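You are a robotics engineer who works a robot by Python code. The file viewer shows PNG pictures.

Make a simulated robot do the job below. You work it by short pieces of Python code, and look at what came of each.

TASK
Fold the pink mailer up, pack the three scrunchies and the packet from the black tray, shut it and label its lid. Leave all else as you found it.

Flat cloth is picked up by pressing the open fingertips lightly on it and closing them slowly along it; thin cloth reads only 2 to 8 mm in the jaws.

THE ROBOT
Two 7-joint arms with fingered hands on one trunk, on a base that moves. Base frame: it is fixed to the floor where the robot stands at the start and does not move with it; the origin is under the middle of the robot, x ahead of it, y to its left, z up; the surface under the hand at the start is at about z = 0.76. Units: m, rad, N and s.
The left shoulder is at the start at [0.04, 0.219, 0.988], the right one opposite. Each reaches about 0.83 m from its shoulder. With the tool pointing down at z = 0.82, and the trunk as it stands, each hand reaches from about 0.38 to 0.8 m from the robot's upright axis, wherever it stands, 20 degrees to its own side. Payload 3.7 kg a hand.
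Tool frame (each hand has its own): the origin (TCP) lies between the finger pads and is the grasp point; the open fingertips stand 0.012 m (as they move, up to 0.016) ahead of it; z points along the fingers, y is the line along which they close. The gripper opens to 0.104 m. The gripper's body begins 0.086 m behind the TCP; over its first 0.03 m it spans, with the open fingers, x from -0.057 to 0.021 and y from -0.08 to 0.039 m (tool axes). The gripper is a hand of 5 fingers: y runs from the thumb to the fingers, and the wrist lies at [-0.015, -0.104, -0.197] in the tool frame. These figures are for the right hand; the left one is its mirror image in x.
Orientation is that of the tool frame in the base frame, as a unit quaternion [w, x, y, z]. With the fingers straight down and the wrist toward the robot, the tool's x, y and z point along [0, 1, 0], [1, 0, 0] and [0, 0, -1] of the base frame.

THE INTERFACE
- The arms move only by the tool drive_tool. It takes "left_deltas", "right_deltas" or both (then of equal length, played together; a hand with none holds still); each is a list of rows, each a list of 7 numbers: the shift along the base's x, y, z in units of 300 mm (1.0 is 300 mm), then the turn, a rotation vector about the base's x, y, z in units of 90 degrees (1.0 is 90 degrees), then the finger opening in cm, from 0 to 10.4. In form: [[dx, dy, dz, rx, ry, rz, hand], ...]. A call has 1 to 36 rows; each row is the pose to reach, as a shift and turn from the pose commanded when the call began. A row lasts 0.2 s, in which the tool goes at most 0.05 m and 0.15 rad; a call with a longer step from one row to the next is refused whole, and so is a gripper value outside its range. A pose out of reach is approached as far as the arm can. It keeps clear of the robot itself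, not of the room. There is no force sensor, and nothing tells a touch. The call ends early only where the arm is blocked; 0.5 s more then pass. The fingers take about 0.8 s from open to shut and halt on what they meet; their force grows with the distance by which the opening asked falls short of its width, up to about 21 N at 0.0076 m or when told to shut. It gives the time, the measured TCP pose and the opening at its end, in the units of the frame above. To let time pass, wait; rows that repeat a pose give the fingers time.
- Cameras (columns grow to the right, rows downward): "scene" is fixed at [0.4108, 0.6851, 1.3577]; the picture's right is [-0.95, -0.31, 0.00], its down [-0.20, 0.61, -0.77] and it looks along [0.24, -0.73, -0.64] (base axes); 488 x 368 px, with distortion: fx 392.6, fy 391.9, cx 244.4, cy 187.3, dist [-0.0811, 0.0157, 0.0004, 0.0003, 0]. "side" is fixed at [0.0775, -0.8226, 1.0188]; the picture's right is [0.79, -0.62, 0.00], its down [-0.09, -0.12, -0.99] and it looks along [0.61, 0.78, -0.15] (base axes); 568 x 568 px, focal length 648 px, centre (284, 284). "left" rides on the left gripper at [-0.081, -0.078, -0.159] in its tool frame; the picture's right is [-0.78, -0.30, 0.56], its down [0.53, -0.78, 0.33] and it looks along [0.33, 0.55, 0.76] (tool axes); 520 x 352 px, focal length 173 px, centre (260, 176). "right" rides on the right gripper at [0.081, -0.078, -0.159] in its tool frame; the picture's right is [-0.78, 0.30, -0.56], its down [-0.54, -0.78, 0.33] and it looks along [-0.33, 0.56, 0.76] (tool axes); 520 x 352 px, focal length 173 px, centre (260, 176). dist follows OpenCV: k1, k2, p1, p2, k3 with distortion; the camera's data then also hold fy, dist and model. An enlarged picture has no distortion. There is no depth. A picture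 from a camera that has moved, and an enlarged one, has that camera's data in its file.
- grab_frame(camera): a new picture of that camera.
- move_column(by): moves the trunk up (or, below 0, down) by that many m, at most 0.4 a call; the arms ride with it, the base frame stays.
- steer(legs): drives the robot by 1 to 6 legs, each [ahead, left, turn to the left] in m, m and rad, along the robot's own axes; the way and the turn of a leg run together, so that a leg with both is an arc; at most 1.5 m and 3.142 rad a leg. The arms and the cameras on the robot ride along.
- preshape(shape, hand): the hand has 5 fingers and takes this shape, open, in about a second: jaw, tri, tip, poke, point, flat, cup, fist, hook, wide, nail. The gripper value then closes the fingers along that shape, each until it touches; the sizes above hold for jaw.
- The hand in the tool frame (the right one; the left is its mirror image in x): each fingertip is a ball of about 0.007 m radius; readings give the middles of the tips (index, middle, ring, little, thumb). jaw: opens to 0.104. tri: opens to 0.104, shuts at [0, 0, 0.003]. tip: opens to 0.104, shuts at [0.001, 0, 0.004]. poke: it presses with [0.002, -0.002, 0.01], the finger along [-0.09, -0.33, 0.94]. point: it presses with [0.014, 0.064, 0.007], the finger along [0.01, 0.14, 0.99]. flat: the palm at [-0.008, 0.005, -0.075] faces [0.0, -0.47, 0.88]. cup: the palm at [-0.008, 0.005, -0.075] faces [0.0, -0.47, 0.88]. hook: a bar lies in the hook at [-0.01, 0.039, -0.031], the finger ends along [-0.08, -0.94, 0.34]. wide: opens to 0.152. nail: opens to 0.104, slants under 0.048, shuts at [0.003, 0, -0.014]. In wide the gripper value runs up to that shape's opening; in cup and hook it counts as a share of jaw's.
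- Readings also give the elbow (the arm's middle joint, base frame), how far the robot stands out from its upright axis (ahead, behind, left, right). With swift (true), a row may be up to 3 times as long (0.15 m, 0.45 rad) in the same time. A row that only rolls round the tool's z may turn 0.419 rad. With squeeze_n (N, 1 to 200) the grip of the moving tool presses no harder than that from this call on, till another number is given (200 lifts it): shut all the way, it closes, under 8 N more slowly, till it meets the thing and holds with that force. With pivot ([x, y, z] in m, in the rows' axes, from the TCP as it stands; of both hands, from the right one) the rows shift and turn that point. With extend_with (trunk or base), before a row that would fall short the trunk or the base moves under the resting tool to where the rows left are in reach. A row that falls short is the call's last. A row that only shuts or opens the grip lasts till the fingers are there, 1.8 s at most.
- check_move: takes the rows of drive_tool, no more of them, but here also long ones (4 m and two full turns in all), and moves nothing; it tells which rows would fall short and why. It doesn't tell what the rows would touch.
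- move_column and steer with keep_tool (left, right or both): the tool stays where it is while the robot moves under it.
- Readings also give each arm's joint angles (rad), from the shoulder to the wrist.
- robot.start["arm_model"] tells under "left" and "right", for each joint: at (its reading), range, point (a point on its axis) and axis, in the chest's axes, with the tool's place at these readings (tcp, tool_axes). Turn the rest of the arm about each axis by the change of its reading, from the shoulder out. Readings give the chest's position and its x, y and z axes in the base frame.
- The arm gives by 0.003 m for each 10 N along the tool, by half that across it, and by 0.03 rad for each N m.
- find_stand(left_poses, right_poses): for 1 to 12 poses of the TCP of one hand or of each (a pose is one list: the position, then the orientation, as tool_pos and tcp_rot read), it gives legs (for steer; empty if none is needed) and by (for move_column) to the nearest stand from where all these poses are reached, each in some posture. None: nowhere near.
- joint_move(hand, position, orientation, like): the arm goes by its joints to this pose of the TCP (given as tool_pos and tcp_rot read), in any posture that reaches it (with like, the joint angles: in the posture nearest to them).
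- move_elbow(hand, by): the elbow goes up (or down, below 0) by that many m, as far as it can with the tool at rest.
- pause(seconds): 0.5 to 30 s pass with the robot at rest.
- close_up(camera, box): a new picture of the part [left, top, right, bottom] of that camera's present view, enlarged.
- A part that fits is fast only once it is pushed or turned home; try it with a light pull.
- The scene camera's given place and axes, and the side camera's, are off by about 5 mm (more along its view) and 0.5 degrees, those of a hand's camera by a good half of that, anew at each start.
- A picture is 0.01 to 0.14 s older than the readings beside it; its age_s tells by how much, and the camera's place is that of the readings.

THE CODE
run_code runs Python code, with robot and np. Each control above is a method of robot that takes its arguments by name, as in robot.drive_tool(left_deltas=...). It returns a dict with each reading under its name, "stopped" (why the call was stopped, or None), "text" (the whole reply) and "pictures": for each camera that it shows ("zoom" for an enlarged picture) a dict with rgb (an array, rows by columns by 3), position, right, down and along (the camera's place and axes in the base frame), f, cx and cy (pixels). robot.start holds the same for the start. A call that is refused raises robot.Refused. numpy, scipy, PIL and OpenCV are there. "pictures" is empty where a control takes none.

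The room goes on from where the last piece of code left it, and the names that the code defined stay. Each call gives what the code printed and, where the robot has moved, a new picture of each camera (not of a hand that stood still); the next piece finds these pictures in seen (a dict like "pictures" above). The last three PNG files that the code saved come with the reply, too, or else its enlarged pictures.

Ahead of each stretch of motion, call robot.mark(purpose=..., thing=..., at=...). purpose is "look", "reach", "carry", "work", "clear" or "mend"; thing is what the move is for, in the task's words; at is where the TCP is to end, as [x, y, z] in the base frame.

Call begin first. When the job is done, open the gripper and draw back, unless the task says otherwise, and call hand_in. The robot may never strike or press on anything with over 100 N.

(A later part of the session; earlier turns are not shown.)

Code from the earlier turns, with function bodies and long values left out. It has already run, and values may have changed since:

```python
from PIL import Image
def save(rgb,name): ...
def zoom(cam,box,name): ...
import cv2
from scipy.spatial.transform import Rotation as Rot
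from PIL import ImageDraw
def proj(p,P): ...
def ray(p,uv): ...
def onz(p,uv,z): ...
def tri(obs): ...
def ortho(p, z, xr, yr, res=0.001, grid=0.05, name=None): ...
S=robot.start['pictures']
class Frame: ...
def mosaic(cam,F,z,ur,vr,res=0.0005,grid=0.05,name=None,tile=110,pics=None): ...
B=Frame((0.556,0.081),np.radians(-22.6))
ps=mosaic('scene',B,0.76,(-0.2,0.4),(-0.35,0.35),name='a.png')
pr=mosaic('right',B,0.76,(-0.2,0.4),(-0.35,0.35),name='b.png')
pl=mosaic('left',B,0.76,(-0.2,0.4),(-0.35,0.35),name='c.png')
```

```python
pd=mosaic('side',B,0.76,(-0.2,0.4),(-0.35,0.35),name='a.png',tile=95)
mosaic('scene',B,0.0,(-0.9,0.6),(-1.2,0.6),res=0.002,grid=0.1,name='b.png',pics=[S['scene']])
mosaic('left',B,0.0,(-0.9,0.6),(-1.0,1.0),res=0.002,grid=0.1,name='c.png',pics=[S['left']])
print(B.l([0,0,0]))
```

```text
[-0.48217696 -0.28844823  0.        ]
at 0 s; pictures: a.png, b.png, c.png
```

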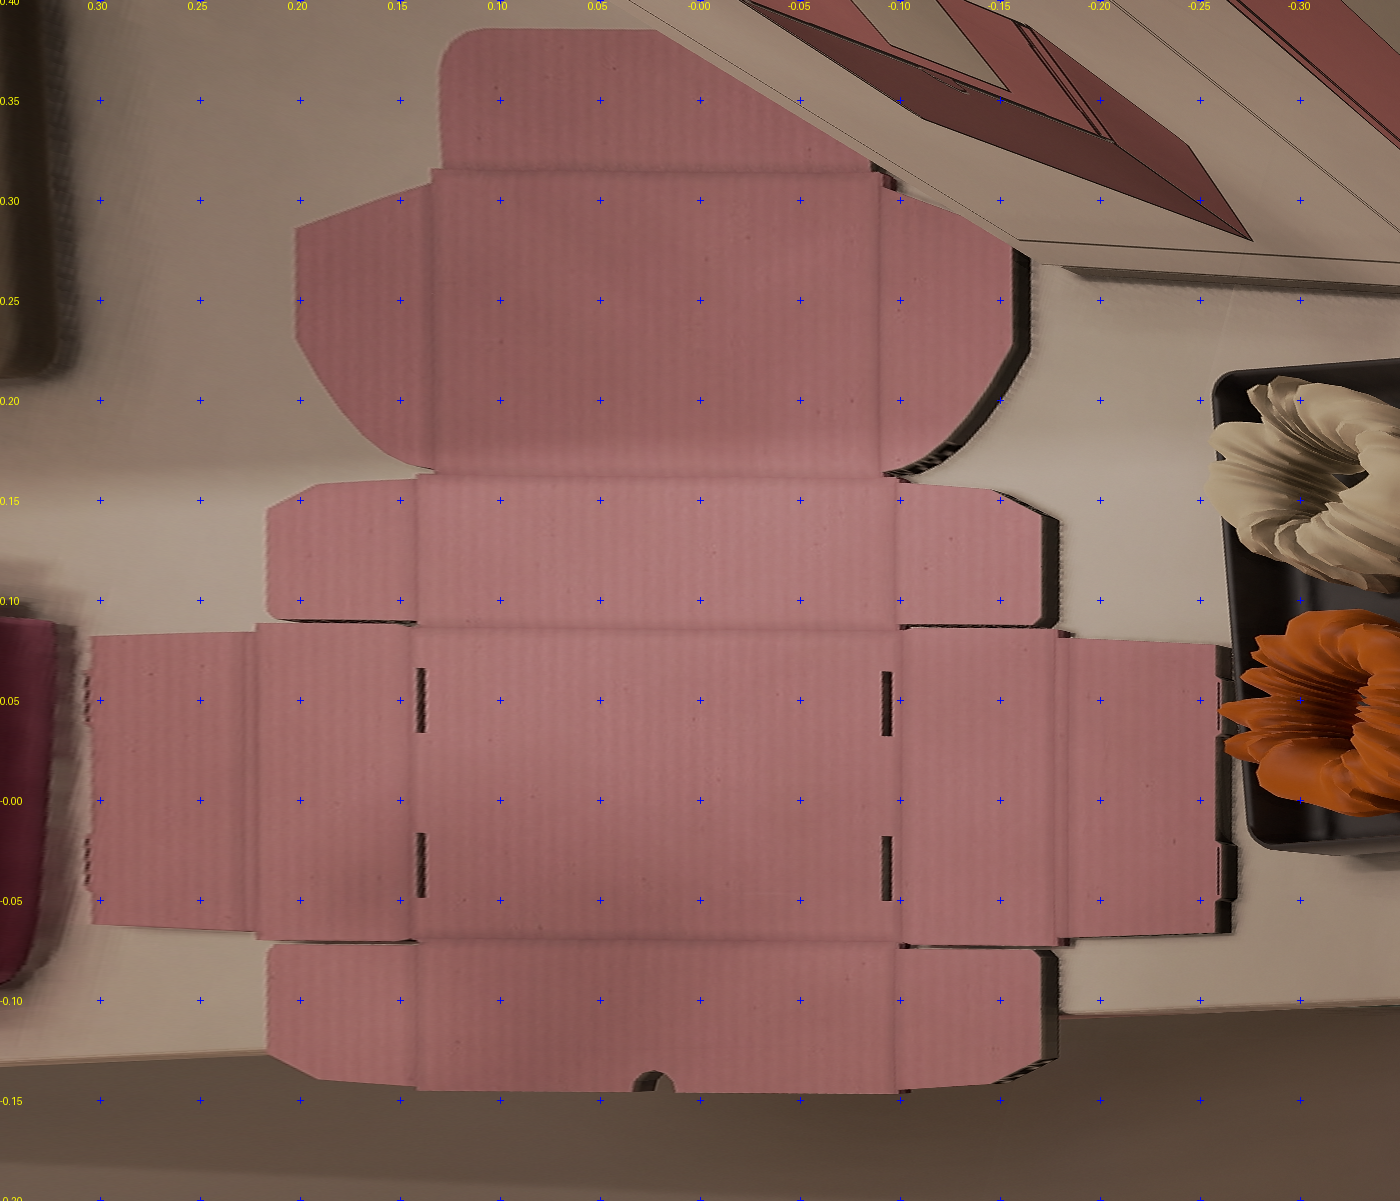

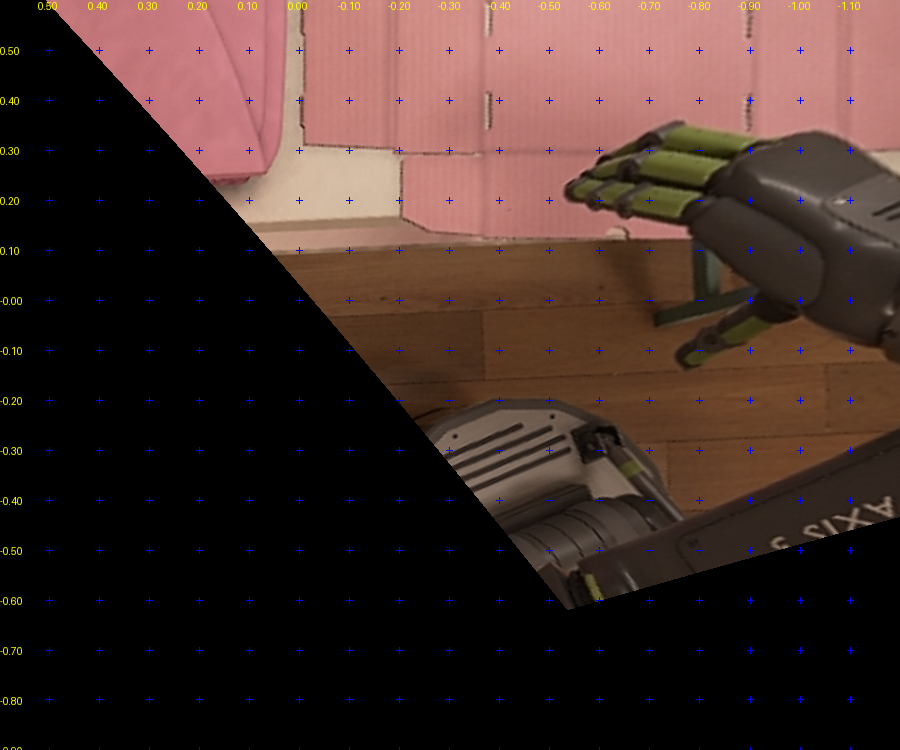

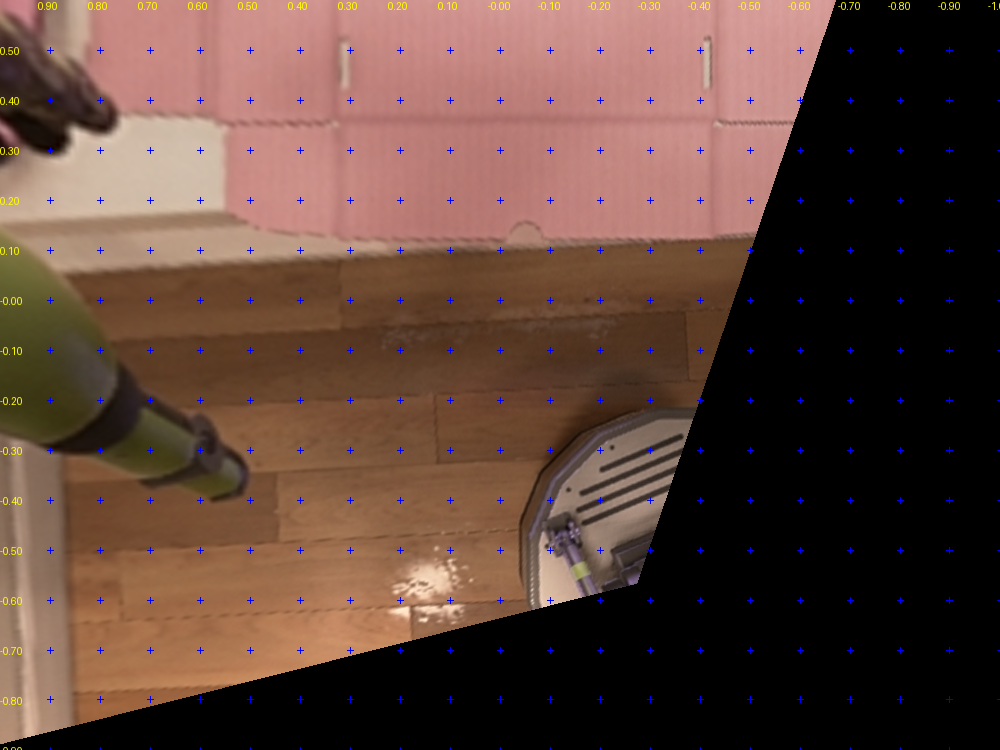

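```python
from scipy.optimize import least_squares
def mp(c,r): return B.w([0.4-r*0.0005,0.35-c*0.0005,0.76])
# name -> (u param, v param, sign)
obs={
'scene':{('iwf',1):(147,650),('iwn',1):(146,936),('iwf',-1):(1248,658),('iwn',-1):(1247,942),('df1',1):(349,250),('df1',-1):(1051,255),('lid',1):(480,188),('lid',-1):(920,193),
  ('owf',1):(305,637),('own',1):(304,950),('owf',-1):(1090,643),('eb',1):(319,526),('eb',-1):(1078,531),('fw',1):(460,1100)},
'right':{('iwf',1):(138,660),('iwf',-1):(1254,661),('iwn',-1):(1253,949),('df1',1):(341,254),('df1',-1):(1052,254),('lid',1):(474,193),('lid',-1):(921,193),
  ('owf',1):(299,646),('owf',-1):(1094,647),('own',-1):(1094,963),('eb',1):(312,533),('eb',-1):(1081,534)},
'left':{('iwf',1):(154,666),('df1',1):(352,274),('lid',1):(480,216),('owf',1):(310,652),('own',1):(309,959),('owf',-1):(1084,650),('eb',1):(323,543),('eb',-1):(1071,541),('fw',1):(464,1103),('fw',-1):(929,1103)},
'side':{('iwf',1):(92,636),('iwn',1):(92,924),('iwf',-1):(1215,644),('iwn',-1):(1215,933),('df1',1):(295,228),('df1',-1):(1011,246),('lid',1):(432,169),('owf',1):(256,623),('own',1):(257,938),('owf',-1):(1058,630),('own',-1):(1058,946),('eb',1):(266,510),('eb',-1):(1041,514),('fw',1):(417,1090),('fw',-1):(898,1093)}}
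names=['iwf','iwn','df1','lid','owf','own','eb','fw']
g0={'iw':(0.072,0.276),'df1':(0.273,0.176),'lid':(0.303,0.111),'ow':(0.079,0.196),'eb':(0.134,0.19),'fw':(-0.152,0.117)}
keys=list(g0)
cams=['scene','right','left','side']
def adj(p,c):
    q=dict(p); R=Rot.from_rotvec(c[3:]).as_matrix()
    M=np.stack([p['right'],p['down'],p['along']],1)
    M2=M@R
    q['position']=np.asarray(p['position'])+M@c[:3]; q['right'],q['down'],q['along']=M2.T
    return q
def res(x):
    F=Frame(x[:2],x[2]); z=x[3]; g={k:x[4+2*i:6+2*i] for i,k in enumerate(keys)}
    C=x[16:].reshape(4,6); r=[]
    for i,c in enumerate(cams):
        p=adj(S[c],C[i])
        for (n,s),cr in obs[c].items():
            if n[:2] in('iw','ow'): u,v=g[n[:2]]; u=u if n[2]=='f' else -u
            else: u,v=g[n]
            r+=list((proj(p,F.w([u,s*v,z]))-proj(S[c],mp(*cr)))/0.25)
        sp,sr=(0.004,np.radians(0.4)) if c in('scene','side') else (0.0025,np.radians(0.3))
        r+=list(C[i,:3]/np.array([sp,sp,1.5*sp]))+list(C[i,3:]/sr)
    return np.array(r)
x0=np.r_[0.556,0.081,np.radians(-22.6),0.76,np.array([g0[k] for k in keys]).ravel(),np.zeros(24)]
sol=least_squares(res,x0); x=sol.x
cov=np.linalg.inv(sol.jac.T@sol.jac); sd=np.sqrt(np.diag(cov))
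np.set_printoptions(precision=4,suppress=True,linewidth=150)
print(x[:4],np.degrees(x[2]),sd[:4]); print({k:x[4+2*i:6+2*i] for i,k in enumerate(keys)}); print(x[16:].reshape(4,6)); print(np.sqrt(np.mean(sol.fun**2)))
CAL={c:x[16:].reshape(4,6)[i] for i,c in enumerate(cams)}
```

```text
[ 0.5551  0.0812 -0.3976  0.763 ] -22.78362723081311 [0.002  0.0017 0.0023 0.0024]
{'iw': array([0.0707, 0.2735]), 'df1': array([0.268 , 0.1731]), 'lid': array([0.2999, 0.1093]), 'ow': array([0.0776, 0.1951]), 'eb': array([0.1332, 0.1887]), 'fw': array([-0.1509,  0.1169])}
[[ 0.0018  0.0005  0.0057  0.002   0.0016 -0.0031]
 [-0.0014 -0.0019  0.0045 -0.0045 -0.0018  0.0005]
 [-0.0009  0.0002 -0.005   0.0054 -0.002   0.0009]
 [-0.0002 -0.0006 -0.005  -0.0029 -0.005   0.0013]]
0.9619525812244215
at 0 s; pictures: none, as the robot has not moved
```

```python
B=Frame((0.5551,0.0812),-0.3976); B0=Frame((0.5551,0.0812),-0.3976)
def cz(cam,box,name=None):
    p=robot.close_up(camera=cam,box=[int(b) for b in box])['pictures']['zoom']
    p=adj(p,CAL[cam]); p['cam']=cam
    if name: save(p['rgb'],name)
    return p
def gf(cam):
    p=adj(robot.grab_frame(camera=cam)['pictures'][cam],CAL[cam]); p['cam']=cam; return p
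pa=cz('side',[310,400,568,568]); pb=cz('scene',[275,55,405,160])
for n,a,b in [('lab NL',(32,311),(386,111)),('lab NR',(154,420),(413,83)),('lab FR',(492,348),(295,54)),('lab FL',(325,256),(264,80)),('pk',(62,270),(200,221))]:
    X,e=tri([(pa,a),(pb,b)]); print(n,X,B.l(X),np.round(e,4))
for n,b,z in [('cream',(135,240),0.78),('orange',(251,280),0.78),('teal',(306,225),0.78),('packet',(192,197),0.775)]:
    print(n,B.l(onz(pb,b,z)))
pl=[adj(p,CAL['scene']) for p in [S['scene']]]
_=mosaic('scene',B,0.775,(-0.15,0.35),(-0.85,-0.25),name='a.png',pics=[pl[0],pb])
_=mosaic('right',B,0.775,(-0.15,0.35),(-0.85,-0.25),name='b.png',pics=[gf('right'),cz('right',[180,230,360,352])])
```

```text
lab NL [ 0.3568 -0.5062  0.8353] [ 0.0446 -0.6184  0.8353] [0.0006 0.0006]
lab NR [ 0.3366 -0.5781  0.8341] [ 0.0538 -0.6925  0.8341] [0.001 0.001]
lab FR [ 0.4458 -0.6102  0.8347] [ 0.1669 -0.6797  0.8347] [0.0014 0.0014]
lab FL [ 0.466  -0.5353  0.8362] [ 0.1565 -0.6029  0.8362] [0.0004 0.0004]
pk [ 0.4911 -0.3739  0.7735] [ 0.1172 -0.4444  0.7735] [0.0011 0.0011]
cream [ 0.1343 -0.3697  0.78  ]
orange [ 0.0301 -0.3784  0.78  ]
teal [ 0.0393 -0.486   0.78  ]
packet [ 0.1422 -0.4726  0.775 ]
at 0 s; pictures: a.png, b.png
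```

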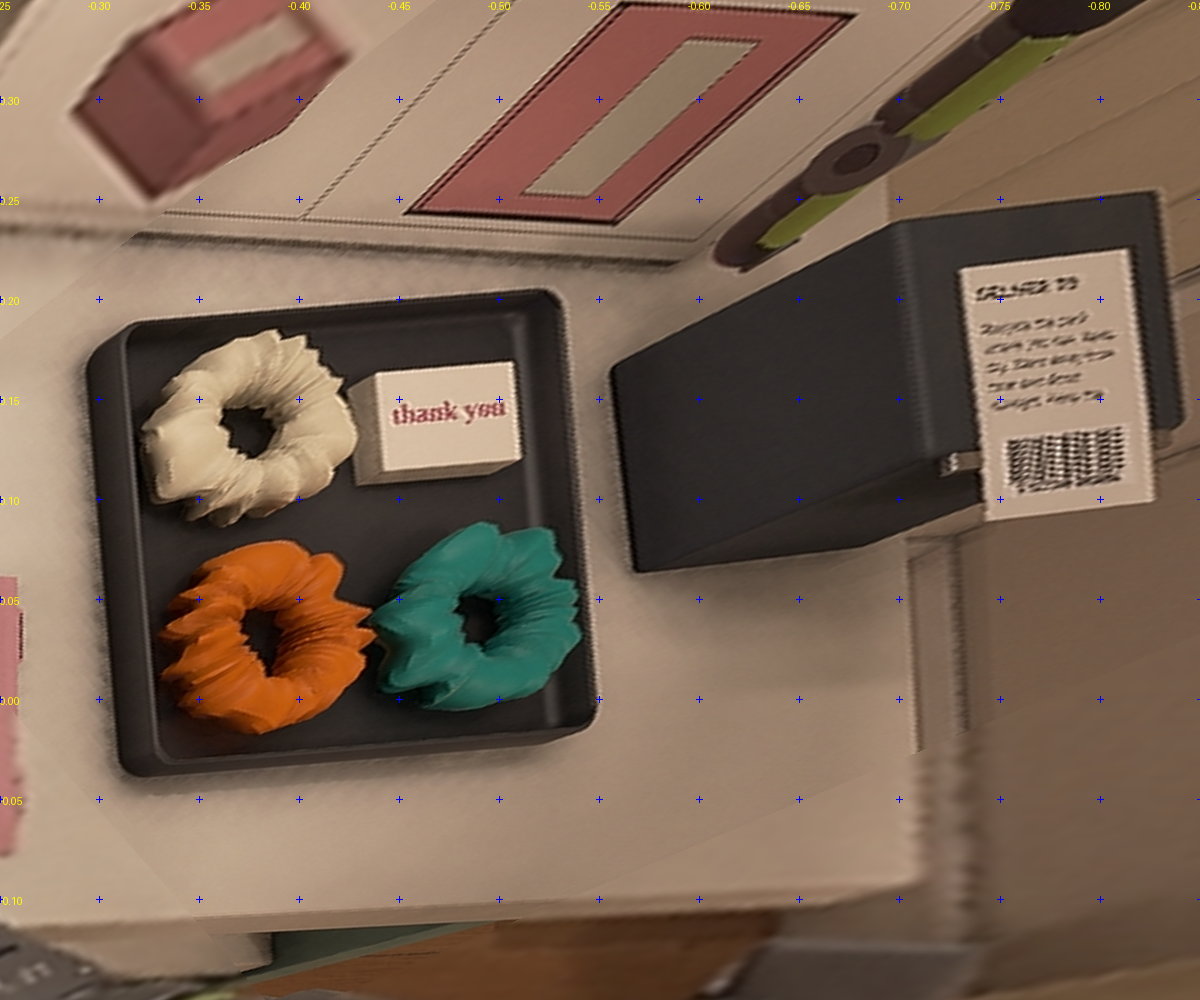

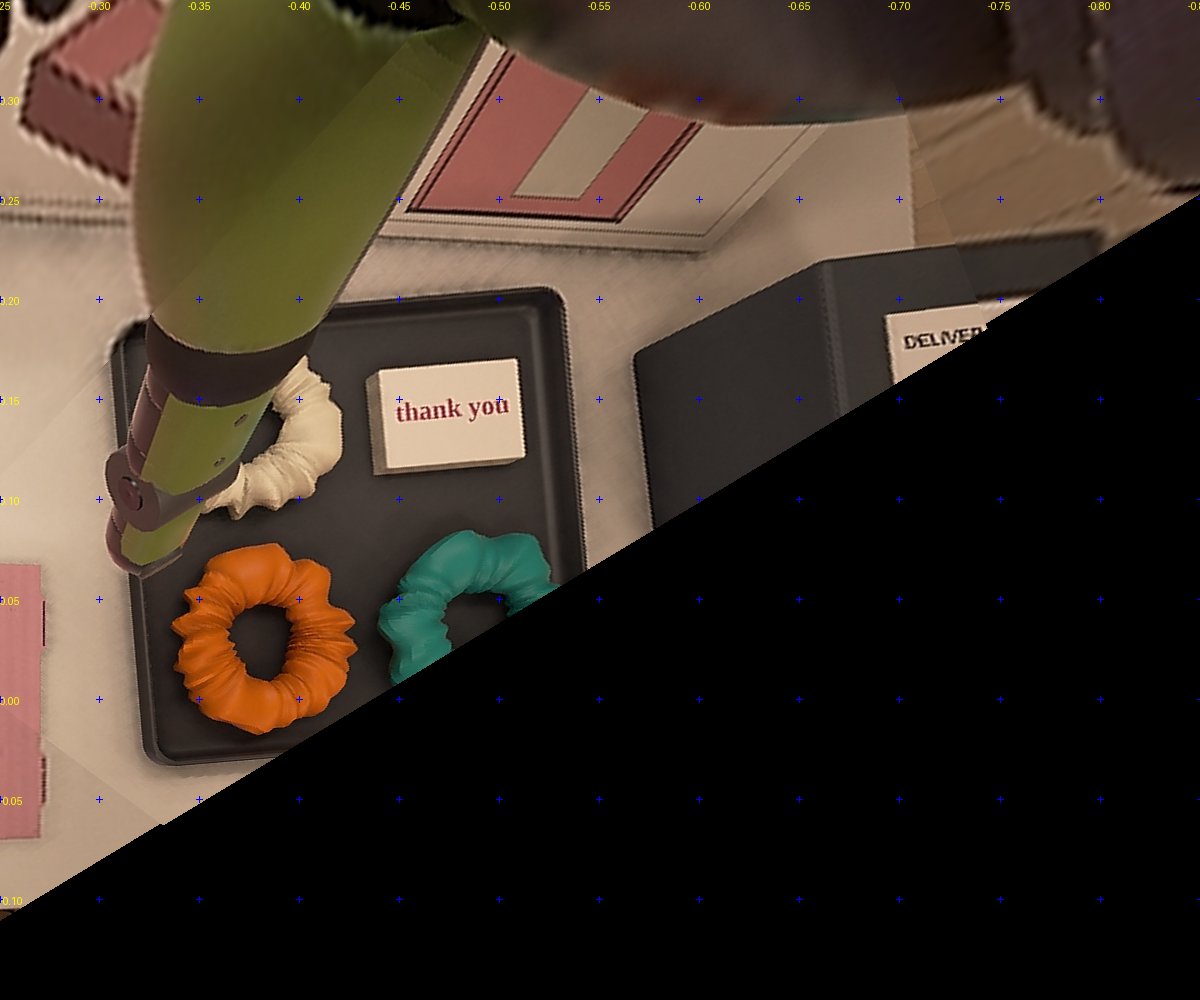

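```python
def q2R(q): return Rot.from_quat([q[1],q[2],q[3],q[0]]).as_matrix()
def R2q(R):
    q=Rot.from_matrix(R).as_quat(); return [q[3],q[0],q[1],q[2]]
last=robot.start
def pose(h,r=None):
    r=r or last; return np.array(r[h+'_tool_pos']),q2R(r[h+'_tcp_rot'])
def tips(h,r=None):
    r=r or last; p,R=pose(h,r); return np.array(r[h+'_fingertips'])@R.T+p
def around(cam,P,size,name=None):
    p0=gf(cam); H,W=p0['rgb'].shape[:2]; c=proj(p0,P); w=size; hh=size*H/W
    x=min(max(c[0]-w/2,0),W-w); y=min(max(c[1]-hh/2,0),H-hh)
    return cz(cam,[x,y,x+w,y+hh],name)
def draw(p,pts=(),lines=(),name=None,balls=(),scale=1):
    I=Image.fromarray(p['rgb'].astype(np.uint8))
    if scale!=1: I=I.resize((int(I.width*scale),int(I.height*scale)),Image.BICUBIC)
    D=ImageDraw.Draw(I)
    for P in pts:
        c=proj(p,P)*scale
        if np.isfinite(c).all(): D.ellipse([c[0]-2,c[1]-2,c[0]+2,c[1]+2],outline=(0,255,255))
    for P,r in balls:
        c=proj(p,P)*scale; rr=scale*r*p['f']/((P-p['position'])@p['along'])
        if np.isfinite(c).all(): D.ellipse([c[0]-rr,c[1]-rr,c[0]+rr,c[1]+rr],outline=(0,255,255))
    for L in lines:
        c=proj(p,np.array(L))*scale
        if np.isfinite(c).all(): D.line([tuple(a) for a in c],fill=(0,255,0))
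    if name: I.save(name)
    return I
def sheet(ims,name,cols=2):
    w=max(i.width for i in ims); h=max(i.height for i in ims); rows=(len(ims)+cols-1)//cols
    O=Image.new('RGB',(w*cols,h*rows))
    for k,i in enumerate(ims): O.paste(i,((k%cols)*w,(k//cols)*h))
    O.save(name)
ims=[]
TR=tips('right');TL=tips('left')
for cam,P,s,T in [('right',TR[4],87,TR),('right',TR[0],87,TR),('scene',TL[4],82,TL),('scene',TL[1],82,TL),('scene',TR[:].mean(0)+[0,0,0.02],82,TR),('left',TL[4],87,TL)]:
    p=around(cam,P,s); ims.append(draw(p,balls=[(t,0.007) for t in T]))
sheet(ims,'a.png',3)
```

```text
at 0 s; pictures: a.png
```

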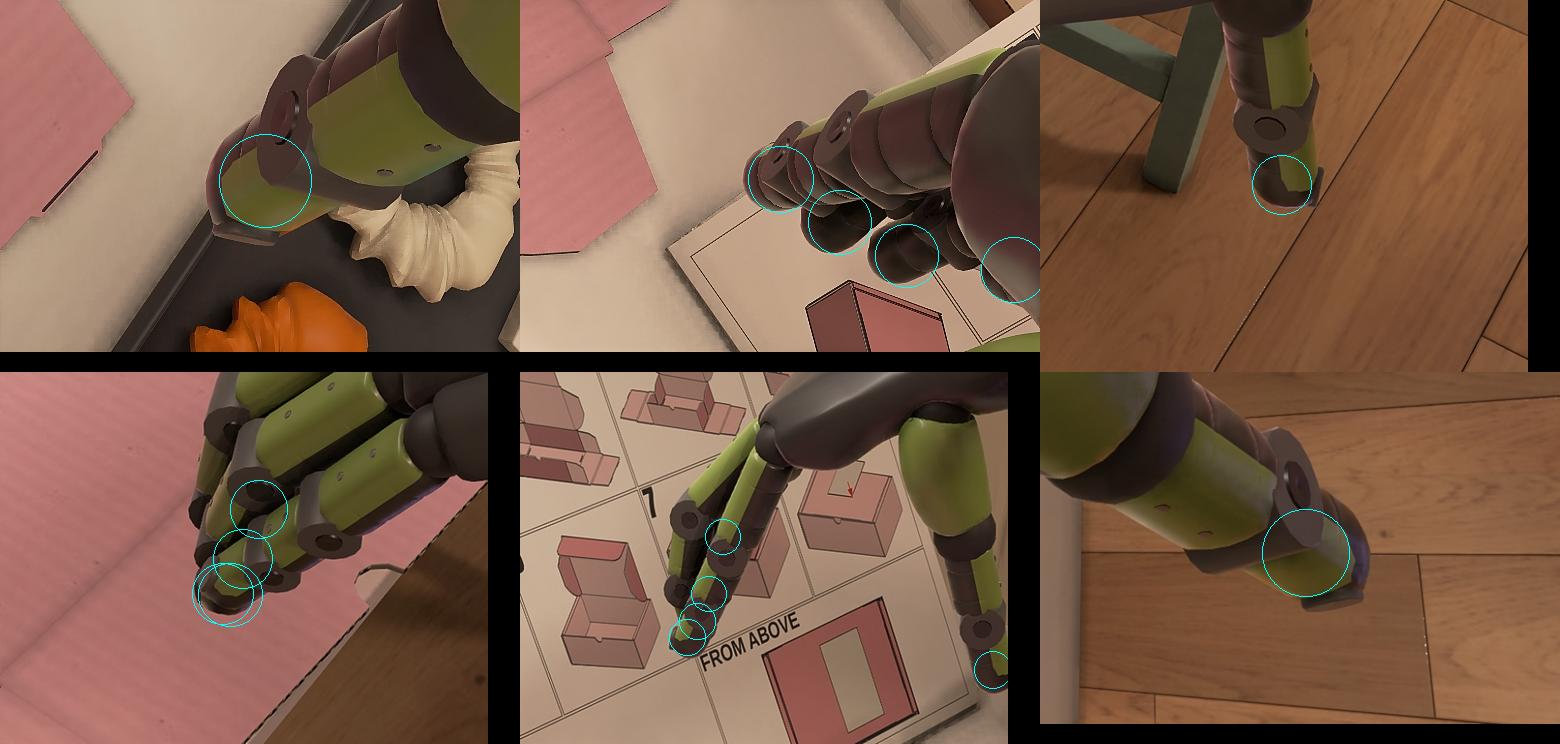

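```python
AM=robot.start['arm_model']
def fk(h,q,full=False):
    m=AM[h]; R=np.eye(3); t=np.zeros(3); P=[];A=[]
    for i in range(7):
        a=np.array(m['axis'][i]); a=a/np.linalg.norm(a); p=np.array(m['point'][i])
        P.append(R@p+t); A.append(R@a)
        Ri=Rot.from_rotvec(a*(q[i]-m['at'][i])).as_matrix()
        t=R@(p-Ri@p)+t; R=R@Ri
    pos=R@np.array(m['tcp'])+t; RR=R@np.array(m['tool_axes']).T
    return (pos,RR,np.array(P),np.array(A)) if full else (pos,RR)
def ik(h,p,R,q0,it=60):
    lo,hi=np.array(AM[h]['range']).T; q=np.array(q0,float); mid=(lo+hi)/2
    for k in range(it):
        pp,RR,P,A=fk(h,q,True)
        e=np.r_[p-pp,0.25*Rot.from_matrix(R@RR.T).as_rotvec()]
        if np.linalg.norm(e)<2e-4 and k>3: break
        J=np.r_[np.cross(A,pp-P).T,0.25*A.T]
        n=np.linalg.norm(e); e=e*min(1,0.08/max(n,1e-9))
        Ji=J.T@np.linalg.inv(J@J.T+1e-4*np.eye(6))
        g=-0.05*((q-mid)/((hi-lo)/2))**5
        q=np.clip(q+Ji@e+(np.eye(7)-Ji@J)@g,lo,hi)
    pp,RR=fk(h,q)
    return q,np.linalg.norm(p-pp),np.linalg.norm(Rot.from_matrix(R@RR.T).as_rotvec())
D0=np.array([[0,1,0],[1,0,0],[0,0,-1]],float).T
def ori(yaw=0,pitch=0,roll=0):
    # box axes; pitch>0: fingers point ahead (away from the wrist); roll>0: fingers point to the left
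    return (Rot.from_euler('z',yaw,degrees=True)*Rot.from_euler('y',-pitch,degrees=True)*Rot.from_euler('x',roll,degrees=True)).as_matrix()@D0
TH=np.array([0,-0.059,0.002]); IX=np.array([0.006,0.059,0.003]); 
def mir(h,p): p=np.array(p,float); p[0]*=(1 if h=='right' else -1); return p
cands=[('right','fw0',[-0.137,-0.07,0.745],ori(0,50),TH),('right','fw1',[-0.05,-0.07,0.805],ori(0,40),TH),
('right','dustT',[0.19,-0.16,0.77],ori(56,35),TH),('right','dustT2',[0.085,-0.15,0.9],ori(95,50),TH),
('right','dustF',[0.2,-0.165,0.77],ori(-110,-50),IX),('right','dustF2',[0.085,-0.15,0.9],ori(-60,-40),IX),
('right','ears',[0,-0.17,0.8],ori(0,0,20),np.zeros(3)),
('right','side0',[-0.085,-0.24,0.77],ori(0,50),TH),('right','side1',[0,-0.115,0.79],ori(90,0),np.zeros(3)),
('right','cream',[0.134,-0.37,0.775],ori(0,0),np.zeros(3)),('right','packet',[0.142,-0.473,0.77],ori(5,0),np.zeros(3)),
('right','label',[0.06,-0.655,0.835],ori(7,60),np.zeros(3)),('right','lab2',[-0.04,-0.03,0.85],ori(0,60),np.zeros(3)),
('left','hold',[0,0.05,0.77],ori(-90,0),np.zeros(3)),('left','hold2',[0,0.05,0.77],ori(-60,0),np.zeros(3)),
('left','side0',[-0.085,0.24,0.77],ori(0,50),TH),('left','side1',[0,0.115,0.79],ori(-90,0),np.zeros(3))]
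for stand in [(-0.50,-0.04,1.09),(-0.46,-0.04,1.09),(-0.46,-0.04,1.16)]:
    print('stand',stand)
    for h,n,P,R,off in cands:
        p=np.array(P)-R@mir(h,off)-np.array(stand)
        q,e,er=ik(h,p,R,AM[h]['at'],150); _,_,PP,_=fk(h,q,True)
        print(' ',h,n,np.round(q,2),'err %.3f %.2f'%(e,er),'elbow',np.round(PP[3]+stand,2),'wrist',np.round(PP[5]+stand,2))
```

```text
stand (-0.5, -0.04, 1.09)
  right fw0 [ 1.61 -0.35 -2.57  2.12 -2.72  2.01 -0.2 ] err 0.058 0.22 elbow [-0.17 -0.14  1.09] wrist [-0.33 -0.05  0.86]
  right fw1 [ 1.83  0.03 -2.45  2.08 -2.86  1.67 -0.61] err 0.000 0.00 elbow [-0.15 -0.26  1.16] wrist [-0.21 -0.08  0.93]
  right dustT [ 1.23  0.09 -0.28  0.09 -1.48  0.98 -3.  ] err 0.064 1.82 elbow [-0.16 -0.28  1.  ] wrist [ 0.12 -0.31  0.91]
  right dustT2 [ 1.25  0.13 -0.12  0.32 -1.44  1.71 -3.  ] err 0.060 1.71 elbow [-0.16 -0.3   1.01] wrist [ 0.14 -0.33  0.99]
  right dustF [ 1.45 -0.05 -1.41  0.08 -1.54  1.37 -1.12] err 0.021 0.01 elbow [-0.15 -0.22  1.06] wrist [ 0.14 -0.2   1.02]
  right dustF2 [ 1.49  0.3  -1.16  1.09 -1.78  1.87 -1.35] err 0.000 0.00 elbow [-0.15 -0.34  1.07] wrist [ 0.07 -0.16  1.16]
  right ears [ 1.01  0.88 -1.24  1.96 -2.39  1.01 -1.88] err 0.000 0.00 elbow [-0.27 -0.49  0.98] wrist [-0.1  -0.25  0.98]
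  right side0 [ 1.85  0.07 -2.57  2.37 -2.86  1.97 -0.08] err 0.125 0.39 elbow [-0.15 -0.27  1.16] wrist [-0.28 -0.14  0.94]
  right side1 [ 1.09  0.48 -1.08  1.33 -1.55  1.27 -3.  ] err 0.040 1.04 elbow [-0.2  -0.39  0.97] wrist [ 0.03 -0.21  0.99]
  right cream [ 1.17  0.82 -1.28  1.24 -2.12  0.89 -2.63] err 0.000 0.00 elbow [-0.25 -0.48  1.01] wrist [ 0.03 -0.39  0.97]
  right packet [ 1.29  0.86 -1.49  0.89 -1.58  0.71 -3.  ] err 0.008 0.22 elbow [-0.25 -0.49  1.03] wrist [ 0.04 -0.5   0.97]
  right label [ 1.28  1.11 -2.45  0.71 -1.56 -1.17 -2.5 ] err 0.000 0.00 elbow [-0.32 -0.54  1.03] wrist [-0.16 -0.7   0.84]
  right lab2 [ 1.72 -0.35 -2.57  1.96 -2.77  2.01 -0.35] err 0.028 0.11 elbow [-0.17 -0.14  1.12] wrist [-0.27 -0.03  0.87]
  left hold [ 0.91  0.49 -0.87  1.4   1.45 -1.37 -0.94] err 0.000 0.00 elbow [-0.23  0.31  0.92] wrist [0.01 0.15 0.97]
  left hold2 [ 0.82  0.59 -0.89  1.66  1.14 -1.17 -0.27] err 0.000 0.00 elbow [-0.25  0.34  0.91] wrist [-0.04  0.15  0.97]
  left side0 [-0.1   1.13 -0.62  2.22 -0.93 -0.87  1.83] err 0.000 0.00 elbow [-0.46  0.46  0.94] wrist [-0.27  0.26  0.86]
  left side1 [ 0.89  0.61 -0.78  1.42  1.52 -1.45 -1.02] err 0.000 0.00 elbow [-0.24  0.35  0.93] wrist [0.01 0.22 0.99]
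stand (-0.46, -0.04, 1.09)
  right fw0 [ 1.58 -0.4  -2.57  2.18 -2.55  2.01 -0.05] err 0.049 0.32 elbow [-0.13 -0.13  1.08] wrist [-0.32 -0.06  0.86]
  right fw1 [ 1.79  0.02 -2.42  2.19 -2.86  1.82 -0.61] err 0.000 0.00 elbow [-0.11 -0.25  1.14] wrist [-0.21 -0.08  0.93]
  right dustT [ 1.06  0.17 -0.32  0.46 -1.54  0.99 -3.  ] err 0.061 1.60 elbow [-0.14 -0.31  0.95] wrist [ 0.15 -0.32  0.91]
  right dustT2 [ 1.07  0.14 -0.05  0.7  -1.48  1.74 -3.  ] err 0.058 1.51 elbow [-0.14 -0.3   0.96] wrist [ 0.15 -0.33  1.  ]
  right dustF [ 1.3   0.17 -1.05  0.64 -1.94  1.48 -0.84] err 0.000 0.00 elbow [-0.11 -0.3   1.02] wrist [ 0.16 -0.2   1.02]
  right dustF2 [ 1.45  0.39 -1.14  1.34 -1.73  1.9  -1.2 ] err 0.000 0.00 elbow [-0.12 -0.36  1.06] wrist [ 0.07 -0.16  1.16]
  right ears [ 0.97  0.94 -1.25  2.11 -2.46  1.05 -1.78] err 0.000 0.00 elbow [-0.25 -0.51  0.98] wrist [-0.1  -0.25  0.98]
  right side0 [ 1.83 -0.13 -2.57  2.51 -2.86  2.01  0.13] err 0.179 0.54 elbow [-0.11 -0.21  1.16] wrist [-0.3  -0.14  0.94]
  right side1 [ 1.06  0.59 -1.13  1.56 -1.56  1.21 -3.  ] err 0.035 0.91 elbow [-0.18 -0.42  0.96] wrist [ 0.03 -0.21  0.99]
  right cream [ 1.13  0.94 -1.29  1.45 -2.18  0.91 -2.51] err 0.000 0.00 elbow [-0.24 -0.5   1.01] wrist [ 0.03 -0.39  0.97]
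  right packet [ 1.33  1.02 -1.61  1.16 -1.65  0.65 -3.  ] err 0.002 0.04 elbow [-0.24 -0.52  1.05] wrist [ 0.04 -0.5   0.97]
  right label [ 1.38  1.23 -2.53  0.9  -1.59 -1.21 -2.59] err 0.000 0.00 elbow [-0.31 -0.55  1.05] wrist [-0.16 -0.7   0.84]
  right lab2 [ 1.73 -0.4  -2.57  2.05 -2.62  2.01 -0.22] err 0.031 0.21 elbow [-0.13 -0.13  1.12] wrist [-0.26 -0.04  0.87]
  left hold [ 0.83  0.57 -0.86  1.6   1.43 -1.35 -0.83] err 0.000 0.00 elbow [-0.21  0.34  0.91] wrist [0.01 0.15 0.97]
  left hold2 [ 0.75  0.65 -0.88  1.84  1.09 -1.17 -0.17] err 0.000 0.00 elbow [-0.23  0.36  0.91] wrist [-0.04  0.15  0.97]
  left side0 [ 0.28  1.33 -1.22  2.3  -1.03 -1.15  2.04] err 0.000 0.00 elbow [-0.39  0.48  1.  ] wrist [-0.27  0.26  0.86]
  left side1 [ 0.8   0.69 -0.76  1.62  1.52 -1.43 -0.93] err 0.000 0.00 elbow [-0.23  0.37  0.93] wrist [0.01 0.22 0.99]
stand (-0.46, -0.04, 1.16)
  right fw0 [ 1.31 -0.34 -2.57  1.98 -2.86  2.01 -0.27] err 0.091 0.37 elbow [-0.14 -0.14  1.07] wrist [-0.34 -0.03  0.88]
  right fw1 [ 1.65 -0.11 -2.57  2.03 -2.86  1.8  -0.44] err 0.007 0.02 elbow [-0.11 -0.21  1.17] wrist [-0.21 -0.08  0.93]
  right dustT [ 1.32  0.26 -2.32  0.58 -2.31 -0.75 -2.16] err 0.000 0.00 elbow [-0.12 -0.33  1.07] wrist [ 0.12 -0.29  0.91]
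  right dustT2 [ 1.18  0.12 -0.15  0.2  -1.44  1.71 -3.  ] err 0.069 1.91 elbow [-0.12 -0.3   1.06] wrist [ 0.16 -0.33  0.99]
  right dustF [ 1.23  0.1  -1.06  0.46 -1.96  1.33 -0.95] err 0.000 0.00 elbow [-0.12 -0.27  1.06] wrist [ 0.16 -0.2   1.02]
  right dustF2 [ 1.33  0.41 -1.18  1.36 -1.8   1.79 -1.21] err 0.000 0.00 elbow [-0.13 -0.37  1.1 ] wrist [ 0.07 -0.16  1.16]
  right ears [ 0.85  0.9  -1.32  2.   -2.62  0.91 -1.75] err 0.000 0.00 elbow [-0.26 -0.5   1.02] wrist [-0.1  -0.25  0.98]
  right side0 [ 1.61 -0.07 -2.57  2.3  -2.86  2.01  0.07] err 0.167 0.54 elbow [-0.11 -0.23  1.16] wrist [-0.29 -0.11  0.96]
  right side1 [ 0.99  0.55 -1.22  1.44 -1.56  1.08 -3.  ] err 0.040 1.03 elbow [-0.18 -0.41  1.01] wrist [ 0.03 -0.21  0.99]
  right cream [ 1.04  0.88 -1.35  1.33 -2.25  0.75 -2.47] err 0.000 0.00 elbow [-0.23 -0.49  1.05] wrist [ 0.03 -0.39  0.97]
  right packet [ 1.19  0.93 -1.6   1.01 -1.6   0.52 -3.  ] err 0.005 0.13 elbow [-0.23 -0.5   1.08] wrist [ 0.04 -0.5   0.97]
  right label [ 0.97  0.99 -2.47  0.51 -1.34 -1.34 -2.47] err 0.000 0.00 elbow [-0.28 -0.52  1.04] wrist [-0.16 -0.7   0.84]
  right lab2 [ 1.45 -0.38 -2.57  1.86 -2.86  2.01 -0.36] err 0.068 0.29 elbow [-0.13 -0.13  1.11] wrist [-0.28 -0.01  0.89]
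  left hold [ 0.75  0.54 -0.92  1.48  1.4  -1.23 -0.96] err 0.000 0.00 elbow [-0.22  0.33  0.96] wrist [0.01 0.15 0.97]
  left hold2 [ 0.66  0.63 -0.95  1.72  1.04 -1.02 -0.26] err 0.000 0.00 elbow [-0.25  0.35  0.96] wrist [-0.04  0.15  0.97]
  left side0 [ 0.04  1.16 -1.05  2.08 -1.21 -1.07  2.12] err 0.000 0.00 elbow [-0.41  0.46  1.02] wrist [-0.27  0.26  0.86]
  left side1 [ 0.72  0.66 -0.81  1.51  1.48 -1.31 -1.06] err 0.000 0.00 elbow [-0.24  0.36  0.98] wrist [0.01 0.22 0.99]
at 0 s; pictures: none, as the robot has not moved
```

```python
Q0=np.array([0.8,0.7,-0.8,1.6,1.2,-1.2,0.3])
def survey(cands,stands,q0=Q0):
  for stand in stands:
    print('stand',stand)
    for h,n,P,R,off in cands:
        p=np.array(P)-R@mir(h,off)-np.array(stand)
        q,e,er=ik(h,p,R,q0,150); _,_,PP,_=fk(h,q,True)
        print(' ',h,n,np.round(q,2),'err %.3f %.2f'%(e,er),'elbow',np.round(PP[3]+stand,2),'wrist',np.round(PP[5]+stand,2))
survey([c for c in cands if c[0]=='right'],[(-0.50,-0.04,1.09),(-0.47,-0.04,1.12)])
```

```text
stand (-0.5, -0.04, 1.09)
  right fw0 [ 0.01  0.32 -1.06  2.1  -1.22 -1.15  1.27] err 0.000 0.00 elbow [-0.45 -0.34  0.78] wrist [-0.32 -0.09  0.84]
  right fw1 [ 0.52  0.33 -1.08  2.08 -0.58 -1.41  1.12] err 0.000 0.00 elbow [-0.3  -0.35  0.83] wrist [-0.21 -0.08  0.93]
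  right dustT [ 1.12  0.14 -0.53  0.34  1.83 -0.93 -1.53] err 0.000 0.00 elbow [-0.17 -0.29  0.97] wrist [ 0.12 -0.29  0.91]
  right dustT2 [ 1.12  0.28 -0.5   0.67  2.09 -1.6  -1.44] err 0.000 0.00 elbow [-0.18 -0.34  0.97] wrist [ 0.12 -0.33  0.99]
  right dustF [ 1.55 -0.2  -0.83  0.03  1.05 -1.27  1.85] err 0.120 0.34 elbow [-0.15 -0.18  1.1 ] wrist [ 0.14 -0.13  1.09]
  right dustF2 [ 1.37  0.23 -0.89  1.09  1.12 -2.    1.75] err 0.000 0.00 elbow [-0.15 -0.32  1.04] wrist [ 0.07 -0.16  1.16]
  right ears [ 0.68  0.74 -0.81  1.96  0.69 -1.2   1.03] err 0.000 0.00 elbow [-0.3  -0.46  0.91] wrist [-0.1  -0.25  0.98]
  right side0 [-0.18  0.65 -0.48  2.25 -0.85 -0.77  1.28] err 0.000 0.00 elbow [-0.49 -0.44  0.83] wrist [-0.27 -0.26  0.86]
  right side1 [ 0.97  0.49 -0.94  1.42  1.49 -1.35 -0.87] err 0.000 0.00 elbow [-0.22 -0.39  0.94] wrist [ 0.01 -0.22  0.99]
  right cream [ 0.93  0.72 -0.82  1.24  0.82 -1.06  0.36] err 0.000 0.00 elbow [-0.25 -0.46  0.95] wrist [ 0.03 -0.38  0.97]
  right packet [ 0.98  0.75 -0.74  0.89  1.1  -0.96 -0.16] err 0.000 0.00 elbow [-0.25 -0.47  0.97] wrist [ 0.04 -0.5   0.97]
  right label [-1.15  2.06  0.07  0.94  1.89  1.38  0.57] err 0.212 0.39 elbow [-0.31 -0.54  1.13] wrist [-0.13 -0.7   0.97]
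  right lab2 [ 0.2   0.18 -1.06  1.96 -1.27 -1.12  1.27] err 0.000 0.00 elbow [-0.39 -0.3   0.78] wrist [-0.26 -0.05  0.86]
stand (-0.47, -0.04, 1.12)
  right fw0 [-0.13  0.31 -1.03  2.05 -1.39 -1.08  1.37] err 0.000 0.00 elbow [-0.46 -0.34  0.81] wrist [-0.32 -0.09  0.84]
  right fw1 [ 0.38  0.34 -1.09  2.1  -0.71 -1.37  1.14] err 0.000 0.00 elbow [-0.31 -0.35  0.84] wrist [-0.21 -0.08  0.93]
  right dustT [ 0.94  0.24 -0.6   0.66  1.84 -0.84 -1.41] err 0.000 0.00 elbow [-0.17 -0.33  0.95] wrist [ 0.12 -0.29  0.91]
  right dustT2 [ 0.96  0.35 -0.5   0.91  2.12 -1.53 -1.41] err 0.000 0.00 elbow [-0.17 -0.36  0.96] wrist [ 0.12 -0.33  0.99]
  right dustF [ 1.25  0.03 -0.68  0.41  0.84 -1.46  2.14] err 0.000 0.00 elbow [-0.12 -0.26  1.04] wrist [ 0.16 -0.2   1.02]
  right dustF2 [ 1.26  0.3  -0.89  1.3   1.14 -2.    1.85] err 0.000 0.00 elbow [-0.13 -0.34  1.04] wrist [ 0.07 -0.16  1.16]
  right ears [ 0.57  0.77 -0.81  2.03  0.6  -1.15  1.07] err 0.000 0.00 elbow [-0.29 -0.47  0.93] wrist [-0.1  -0.25  0.98]
  right side0 [-0.34  0.59 -0.42  2.23 -1.05 -0.67  1.39] err 0.000 0.00 elbow [-0.5  -0.43  0.86] wrist [-0.27 -0.26  0.86]
  right side1 [ 0.88  0.54 -0.96  1.53  1.45 -1.28 -0.84] err 0.000 0.00 elbow [-0.21 -0.41  0.95] wrist [ 0.01 -0.22  0.99]
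  right cream [ 0.81  0.78 -0.81  1.36  0.78 -1.02  0.43] err 0.000 0.00 elbow [-0.25 -0.47  0.97] wrist [ 0.03 -0.38  0.97]
  right packet [ 0.85  0.83 -0.73  1.05  1.09 -0.91 -0.09] err 0.000 0.00 elbow [-0.25 -0.49  0.98] wrist [ 0.04 -0.5   0.97]
  right label [ 0.32  1.09 -0.55  0.73  0.41  0.9   0.84] err 0.000 0.00 elbow [-0.37 -0.54  0.98] wrist [-0.16 -0.7   0.84]
  right lab2 [ 0.06  0.18 -1.04  1.94 -1.43 -1.07  1.36] err 0.000 0.00 elbow [-0.4  -0.3   0.81] wrist [-0.26 -0.05  0.86]
at 0 s; pictures: none, as the robot has not moved
```

```python
def upd(r):
    global last
    last=r
    if r.get('stopped'): print('STOPPED:',r['stopped'])
    return r
tg=B.w([-0.50,-0.03,0]); th=B.th
V=np.array([[np.sin(th)/th,-(1-np.cos(th))/th],[(1-np.cos(th))/th,np.sin(th)/th]])
al=np.linalg.solve(V,tg[:2]); print(tg,al)
robot.mark(purpose='reach',thing='pink mailer',at=[float(a) for a in B.w([0.045,-0.17,1.09])])
r=upd(robot.steer(legs=[[float(al[0]),float(al[1]),float(th)]]))
print(r['text'])
r=upd(robot.move_column(by=0.11))
print(r['text'])
print(B.l(r['chest position']))
```

```text
[0.0825 0.2471 0.    ] [0.0323 0.2603]
t: 2.4
left_tool_pos: [0.5561, 0.3704, 0.9434]
left_tcp_rot: [0.0, 0.832, 0.554, -0.001]
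left_width: 0.1036
left_shape: jaw
left_fingertips: [[-0.0049, 0.0582, 0.0029], [0.0112, 0.0587, 0.0039], [0.0278, 0.0604, -0.001], [0.0436, 0.057, -0.019], [0.0, -0.0581, 0.0019]]
left_joint angles: [1.152, 1.096, -0.412, 2.243, 1.325, -1.932, 0.841]
left_elbow: [0.4474, 0.6407, 0.9431]
right_tool_pos: [0.5308, -0.0895, 0.9808]
right_tcp_rot: [0.0, 0.832, 0.555, -0.001]
right_width: 0.1036
right_shape: jaw
right_fingertips: [[0.0057, 0.0582, 0.0032], [-0.0117, 0.0588, 0.0039], [-0.0282, 0.0586, -0.0005], [-0.0429, 0.0576, -0.0184], [-0.0002, -0.059, 0.0022]]
right_joint angles: [1.702, 0.579, -1.115, 1.634, -1.99, 1.738, -2.224]
right_elbow: [0.225, -0.2179, 1.0334]
trunk travel left (down, up): [-0.225, 0.246]
robot x, y, heading: [0.0832, 0.2481, -0.387]
stands out: [0.621, 0.428, 0.577, 0.453]
chest position: [0.0841, 0.2512, 0.9872]
chest axes: [[0.9228, -0.3853, -0.0014], [0.3853, 0.9228, -0.0014], [0.0019, 0.0007, 1.0]]
t: 4.3
left_tool_pos: [0.5554, 0.3699, 1.0522]
left_tcp_rot: [-0.001, 0.832, 0.554, 0.0]
left_width: 0.1036
left_shape: jaw
left_fingertips: [[-0.0049, 0.0582, 0.0029], [0.0112, 0.0587, 0.0039], [0.0278, 0.0604, -0.001], [0.0436, 0.057, -0.019], [0.0, -0.0581, 0.0019]]
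left_joint angles: [1.154, 1.1, -0.41, 2.243, 1.326, -1.932, 0.84]
left_elbow: [0.4464, 0.6394, 1.0515]
right_tool_pos: [0.5318, -0.0902, 1.0899]
right_tcp_rot: [0.0, 0.832, 0.555, -0.001]
right_width: 0.1036
right_shape: jaw
right_fingertips: [[0.0057, 0.0582, 0.0032], [-0.0117, 0.0588, 0.0039], [-0.0282, 0.0586, -0.0005], [-0.0429, 0.0576, -0.0184], [-0.0002, -0.059, 0.0022]]
right_joint angles: [1.705, 0.583, -1.121, 1.635, -1.986, 1.735, -2.222]
right_elbow: [0.2252, -0.2174, 1.1421]
trunk travel left (down, up): [-0.335, 0.136]
robot x, y, heading: [0.0832, 0.2481, -0.387]
stands out: [0.621, 0.382, 0.577, 0.454]
chest position: [0.0854, 0.252, 1.0957]
chest axes: [[0.9228, -0.3854, -0.0017], [0.3854, 0.9228, -0.0008], [0.0019, 0.0001, 1.0]]
[-0.4992 -0.0244  1.0957]
at 4 s; pictures: scene, right, left, side
```

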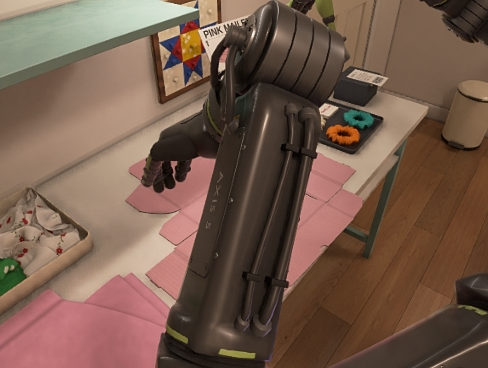

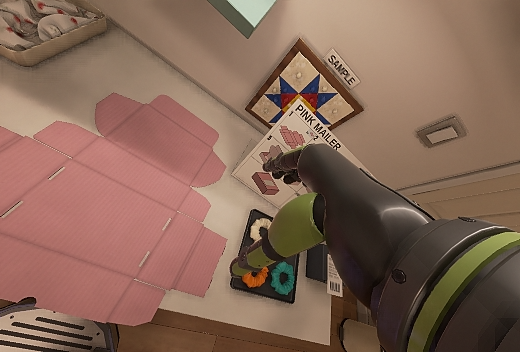

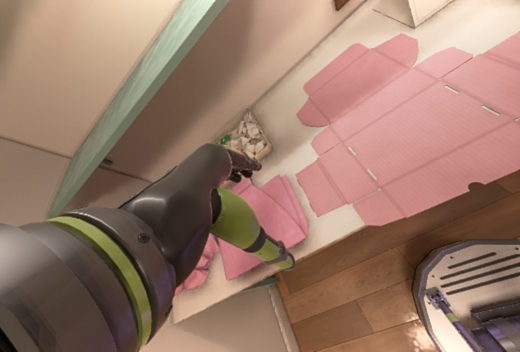

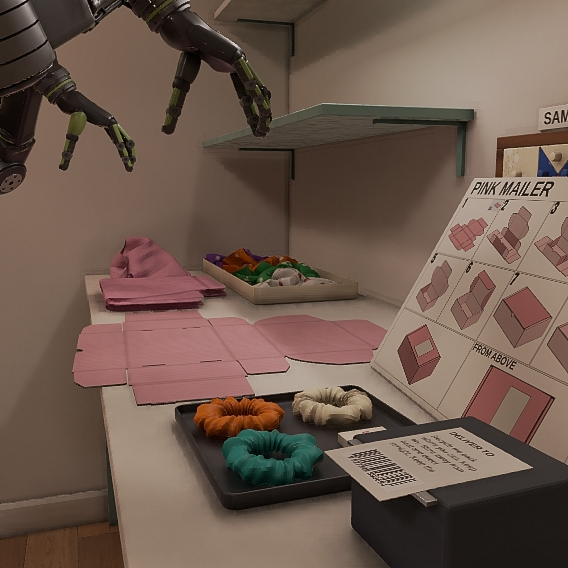

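```python
GE=dict(uf=0.076,H=0.075,vs=0.1195,ve=0.1165,vl=0.1093)
def Rx(a): return Rot.from_euler('x',a,degrees=True).as_matrix()
def Ry(a): return Rot.from_euler('y',a,degrees=True).as_matrix()
def Rz(a): return Rot.from_euler('z',a,degrees=True).as_matrix()
ZT=0.760; ZM=0.7615
def hinge(T,p,R):
    M=np.eye(4); M[:3,:3]=R; M[:3,3]=np.array(p)-R@np.array(p); return T@M
def ap(T,P): P=np.asarray(P,float); return P@T[:3,:3].T+T[:3,3]
def boxmodel(a,dz=0.0):
    g=lambda k:a.get(k,0.0)
    I=np.eye(4); I[2,3]=ZM; out={}
    def add(n,T,pts): out[n]=(T,ap(T,[[u,v,dz] for u,v in pts+[pts[0]]]))
    add('floor',I,[(-.076,-.1195),(-.076,.1195),(.076,.1195),(.076,-.1195)])
    Tf=hinge(I,[-.076,0,0],Ry(g('f'))); add('f',Tf,[(-.076,-.1165),(-.151,-.1165),(-.151,.1165),(-.076,.1165)])
    Tb=hinge(I,[.076,0,0],Ry(-g('b'))); add('b',Tb,[(.076,-.1165),(.150,-.1165),(.150,.1165),(.076,.1165)])
    Tl=hinge(Tb,[.150,0,0],Ry(-g('l'))); add('l',Tl,[(.150,-.1093),(.300,-.1093),(.300,.1093),(.150,.1093)])
    Tt=hinge(Tl,[.300,0,0],Ry(-g('t'))); add('t',Tt,[(.3,-.105),(.35,-.105),(.363,-.098),(.369,-.085),(.369,.085),(.363,.098),(.35,.105),(.3,.105)])
    for s,n in((1,'L'),(-1,'R')):
        for T,k,sg in((Tf,'ef',-1),(Tb,'eb',1)):
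            Te=hinge(T,[0,s*.1165,0],Rx(s*g(k+n))); add(k+n,Te,[(sg*u,s*v) for u,v in[(.079,.1165),(.079,.1887),(.1332,.1887),(.1455,.164),(.1485,.1165)]])
        Td=hinge(Tl,[0,s*.1093,0],Rx(s*g('d'+n))); add('d'+n,Td,[(u,s*v) for u,v in[(.1525,.1093),(.156,.124),(.167,.141),(.187,.158),(.215,.1735),(.269,.1735),(.293,.1093)]])
        To=hinge(I,[0,s*.1195,0],Rx(s*g('o'+n))); add('o'+n,To,[(u,s*v) for u,v in[(-.0776,.1195),(-.0776,.195),(.0776,.195),(.0776,.1195)]])
        Ts=hinge(To,[0,s*.195,0],Rx(s*g('i'+n)/2)); Ti=hinge(Ts,[0,s*.2012,0],Rx(s*g('i'+n)/2))
        add('i'+n,Ti,[(u,s*v) for u,v in[(-.0735,.2012),(-.0707,.2735),(.0707,.2735),(.0735,.2012)]])
        for sg in(1,-1): add('slot%s%d'%(n,sg),I,[(sg*u,s*v) for u,v in[(.0245,.111),(.056,.111),(.056,.1155),(.0245,.1155)]])
    return out
ANG={}
def blines(a=None,dz=0.0,F=None,only=None):
    F=F or B
    return [F.w(v[1]) for k,v in boxmodel(ANG if a is None else a,dz).items() if only is None or k in only]
def toolgrid(h,x=0):
    p,R=pose(h); L=[]
    for y in np.arange(-0.16,0.09,0.02): L.append(np.array([[x,y,-0.26],[x,y,0.02]])@R.T+p)
    for z in np.arange(-0.26,0.03,0.02): L.append(np.array([[x,-0.16,z],[x,0.08,z]])@R.T+p)
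    return L
p1=cz('side',[120,0,290,170]); p2=cz('side',[20,50,150,180])
i1=draw(p1,balls=[(t,0.007) for t in tips('right')],lines=toolgrid('right',-0.01)); i2=draw(p2,balls=[(t,0.007) for t in tips('left')])
i3=draw(cz('side',[190,60,285,155]))
sheet([i1,i2,i3],'a.png',3)
sheet([draw(cz('right',[0,85,330,330]),lines=blines(dz=0.0015),scale=1.5),draw(cz('left',[270,25,520,235]),lines=blines(dz=0.0015),scale=1.5)],'b.png')
X,e=tri([(gf('side'),(327,104)),(gf('scene'),(199,9))]); print('shelf corner',B.l(X),e)
```

```text
shelf corner [ 0.2339 -0.0586  1.1369] [0.0008215330879964508, 0.0008215330879963579]
at 4 s; pictures: a.png, b.png
```

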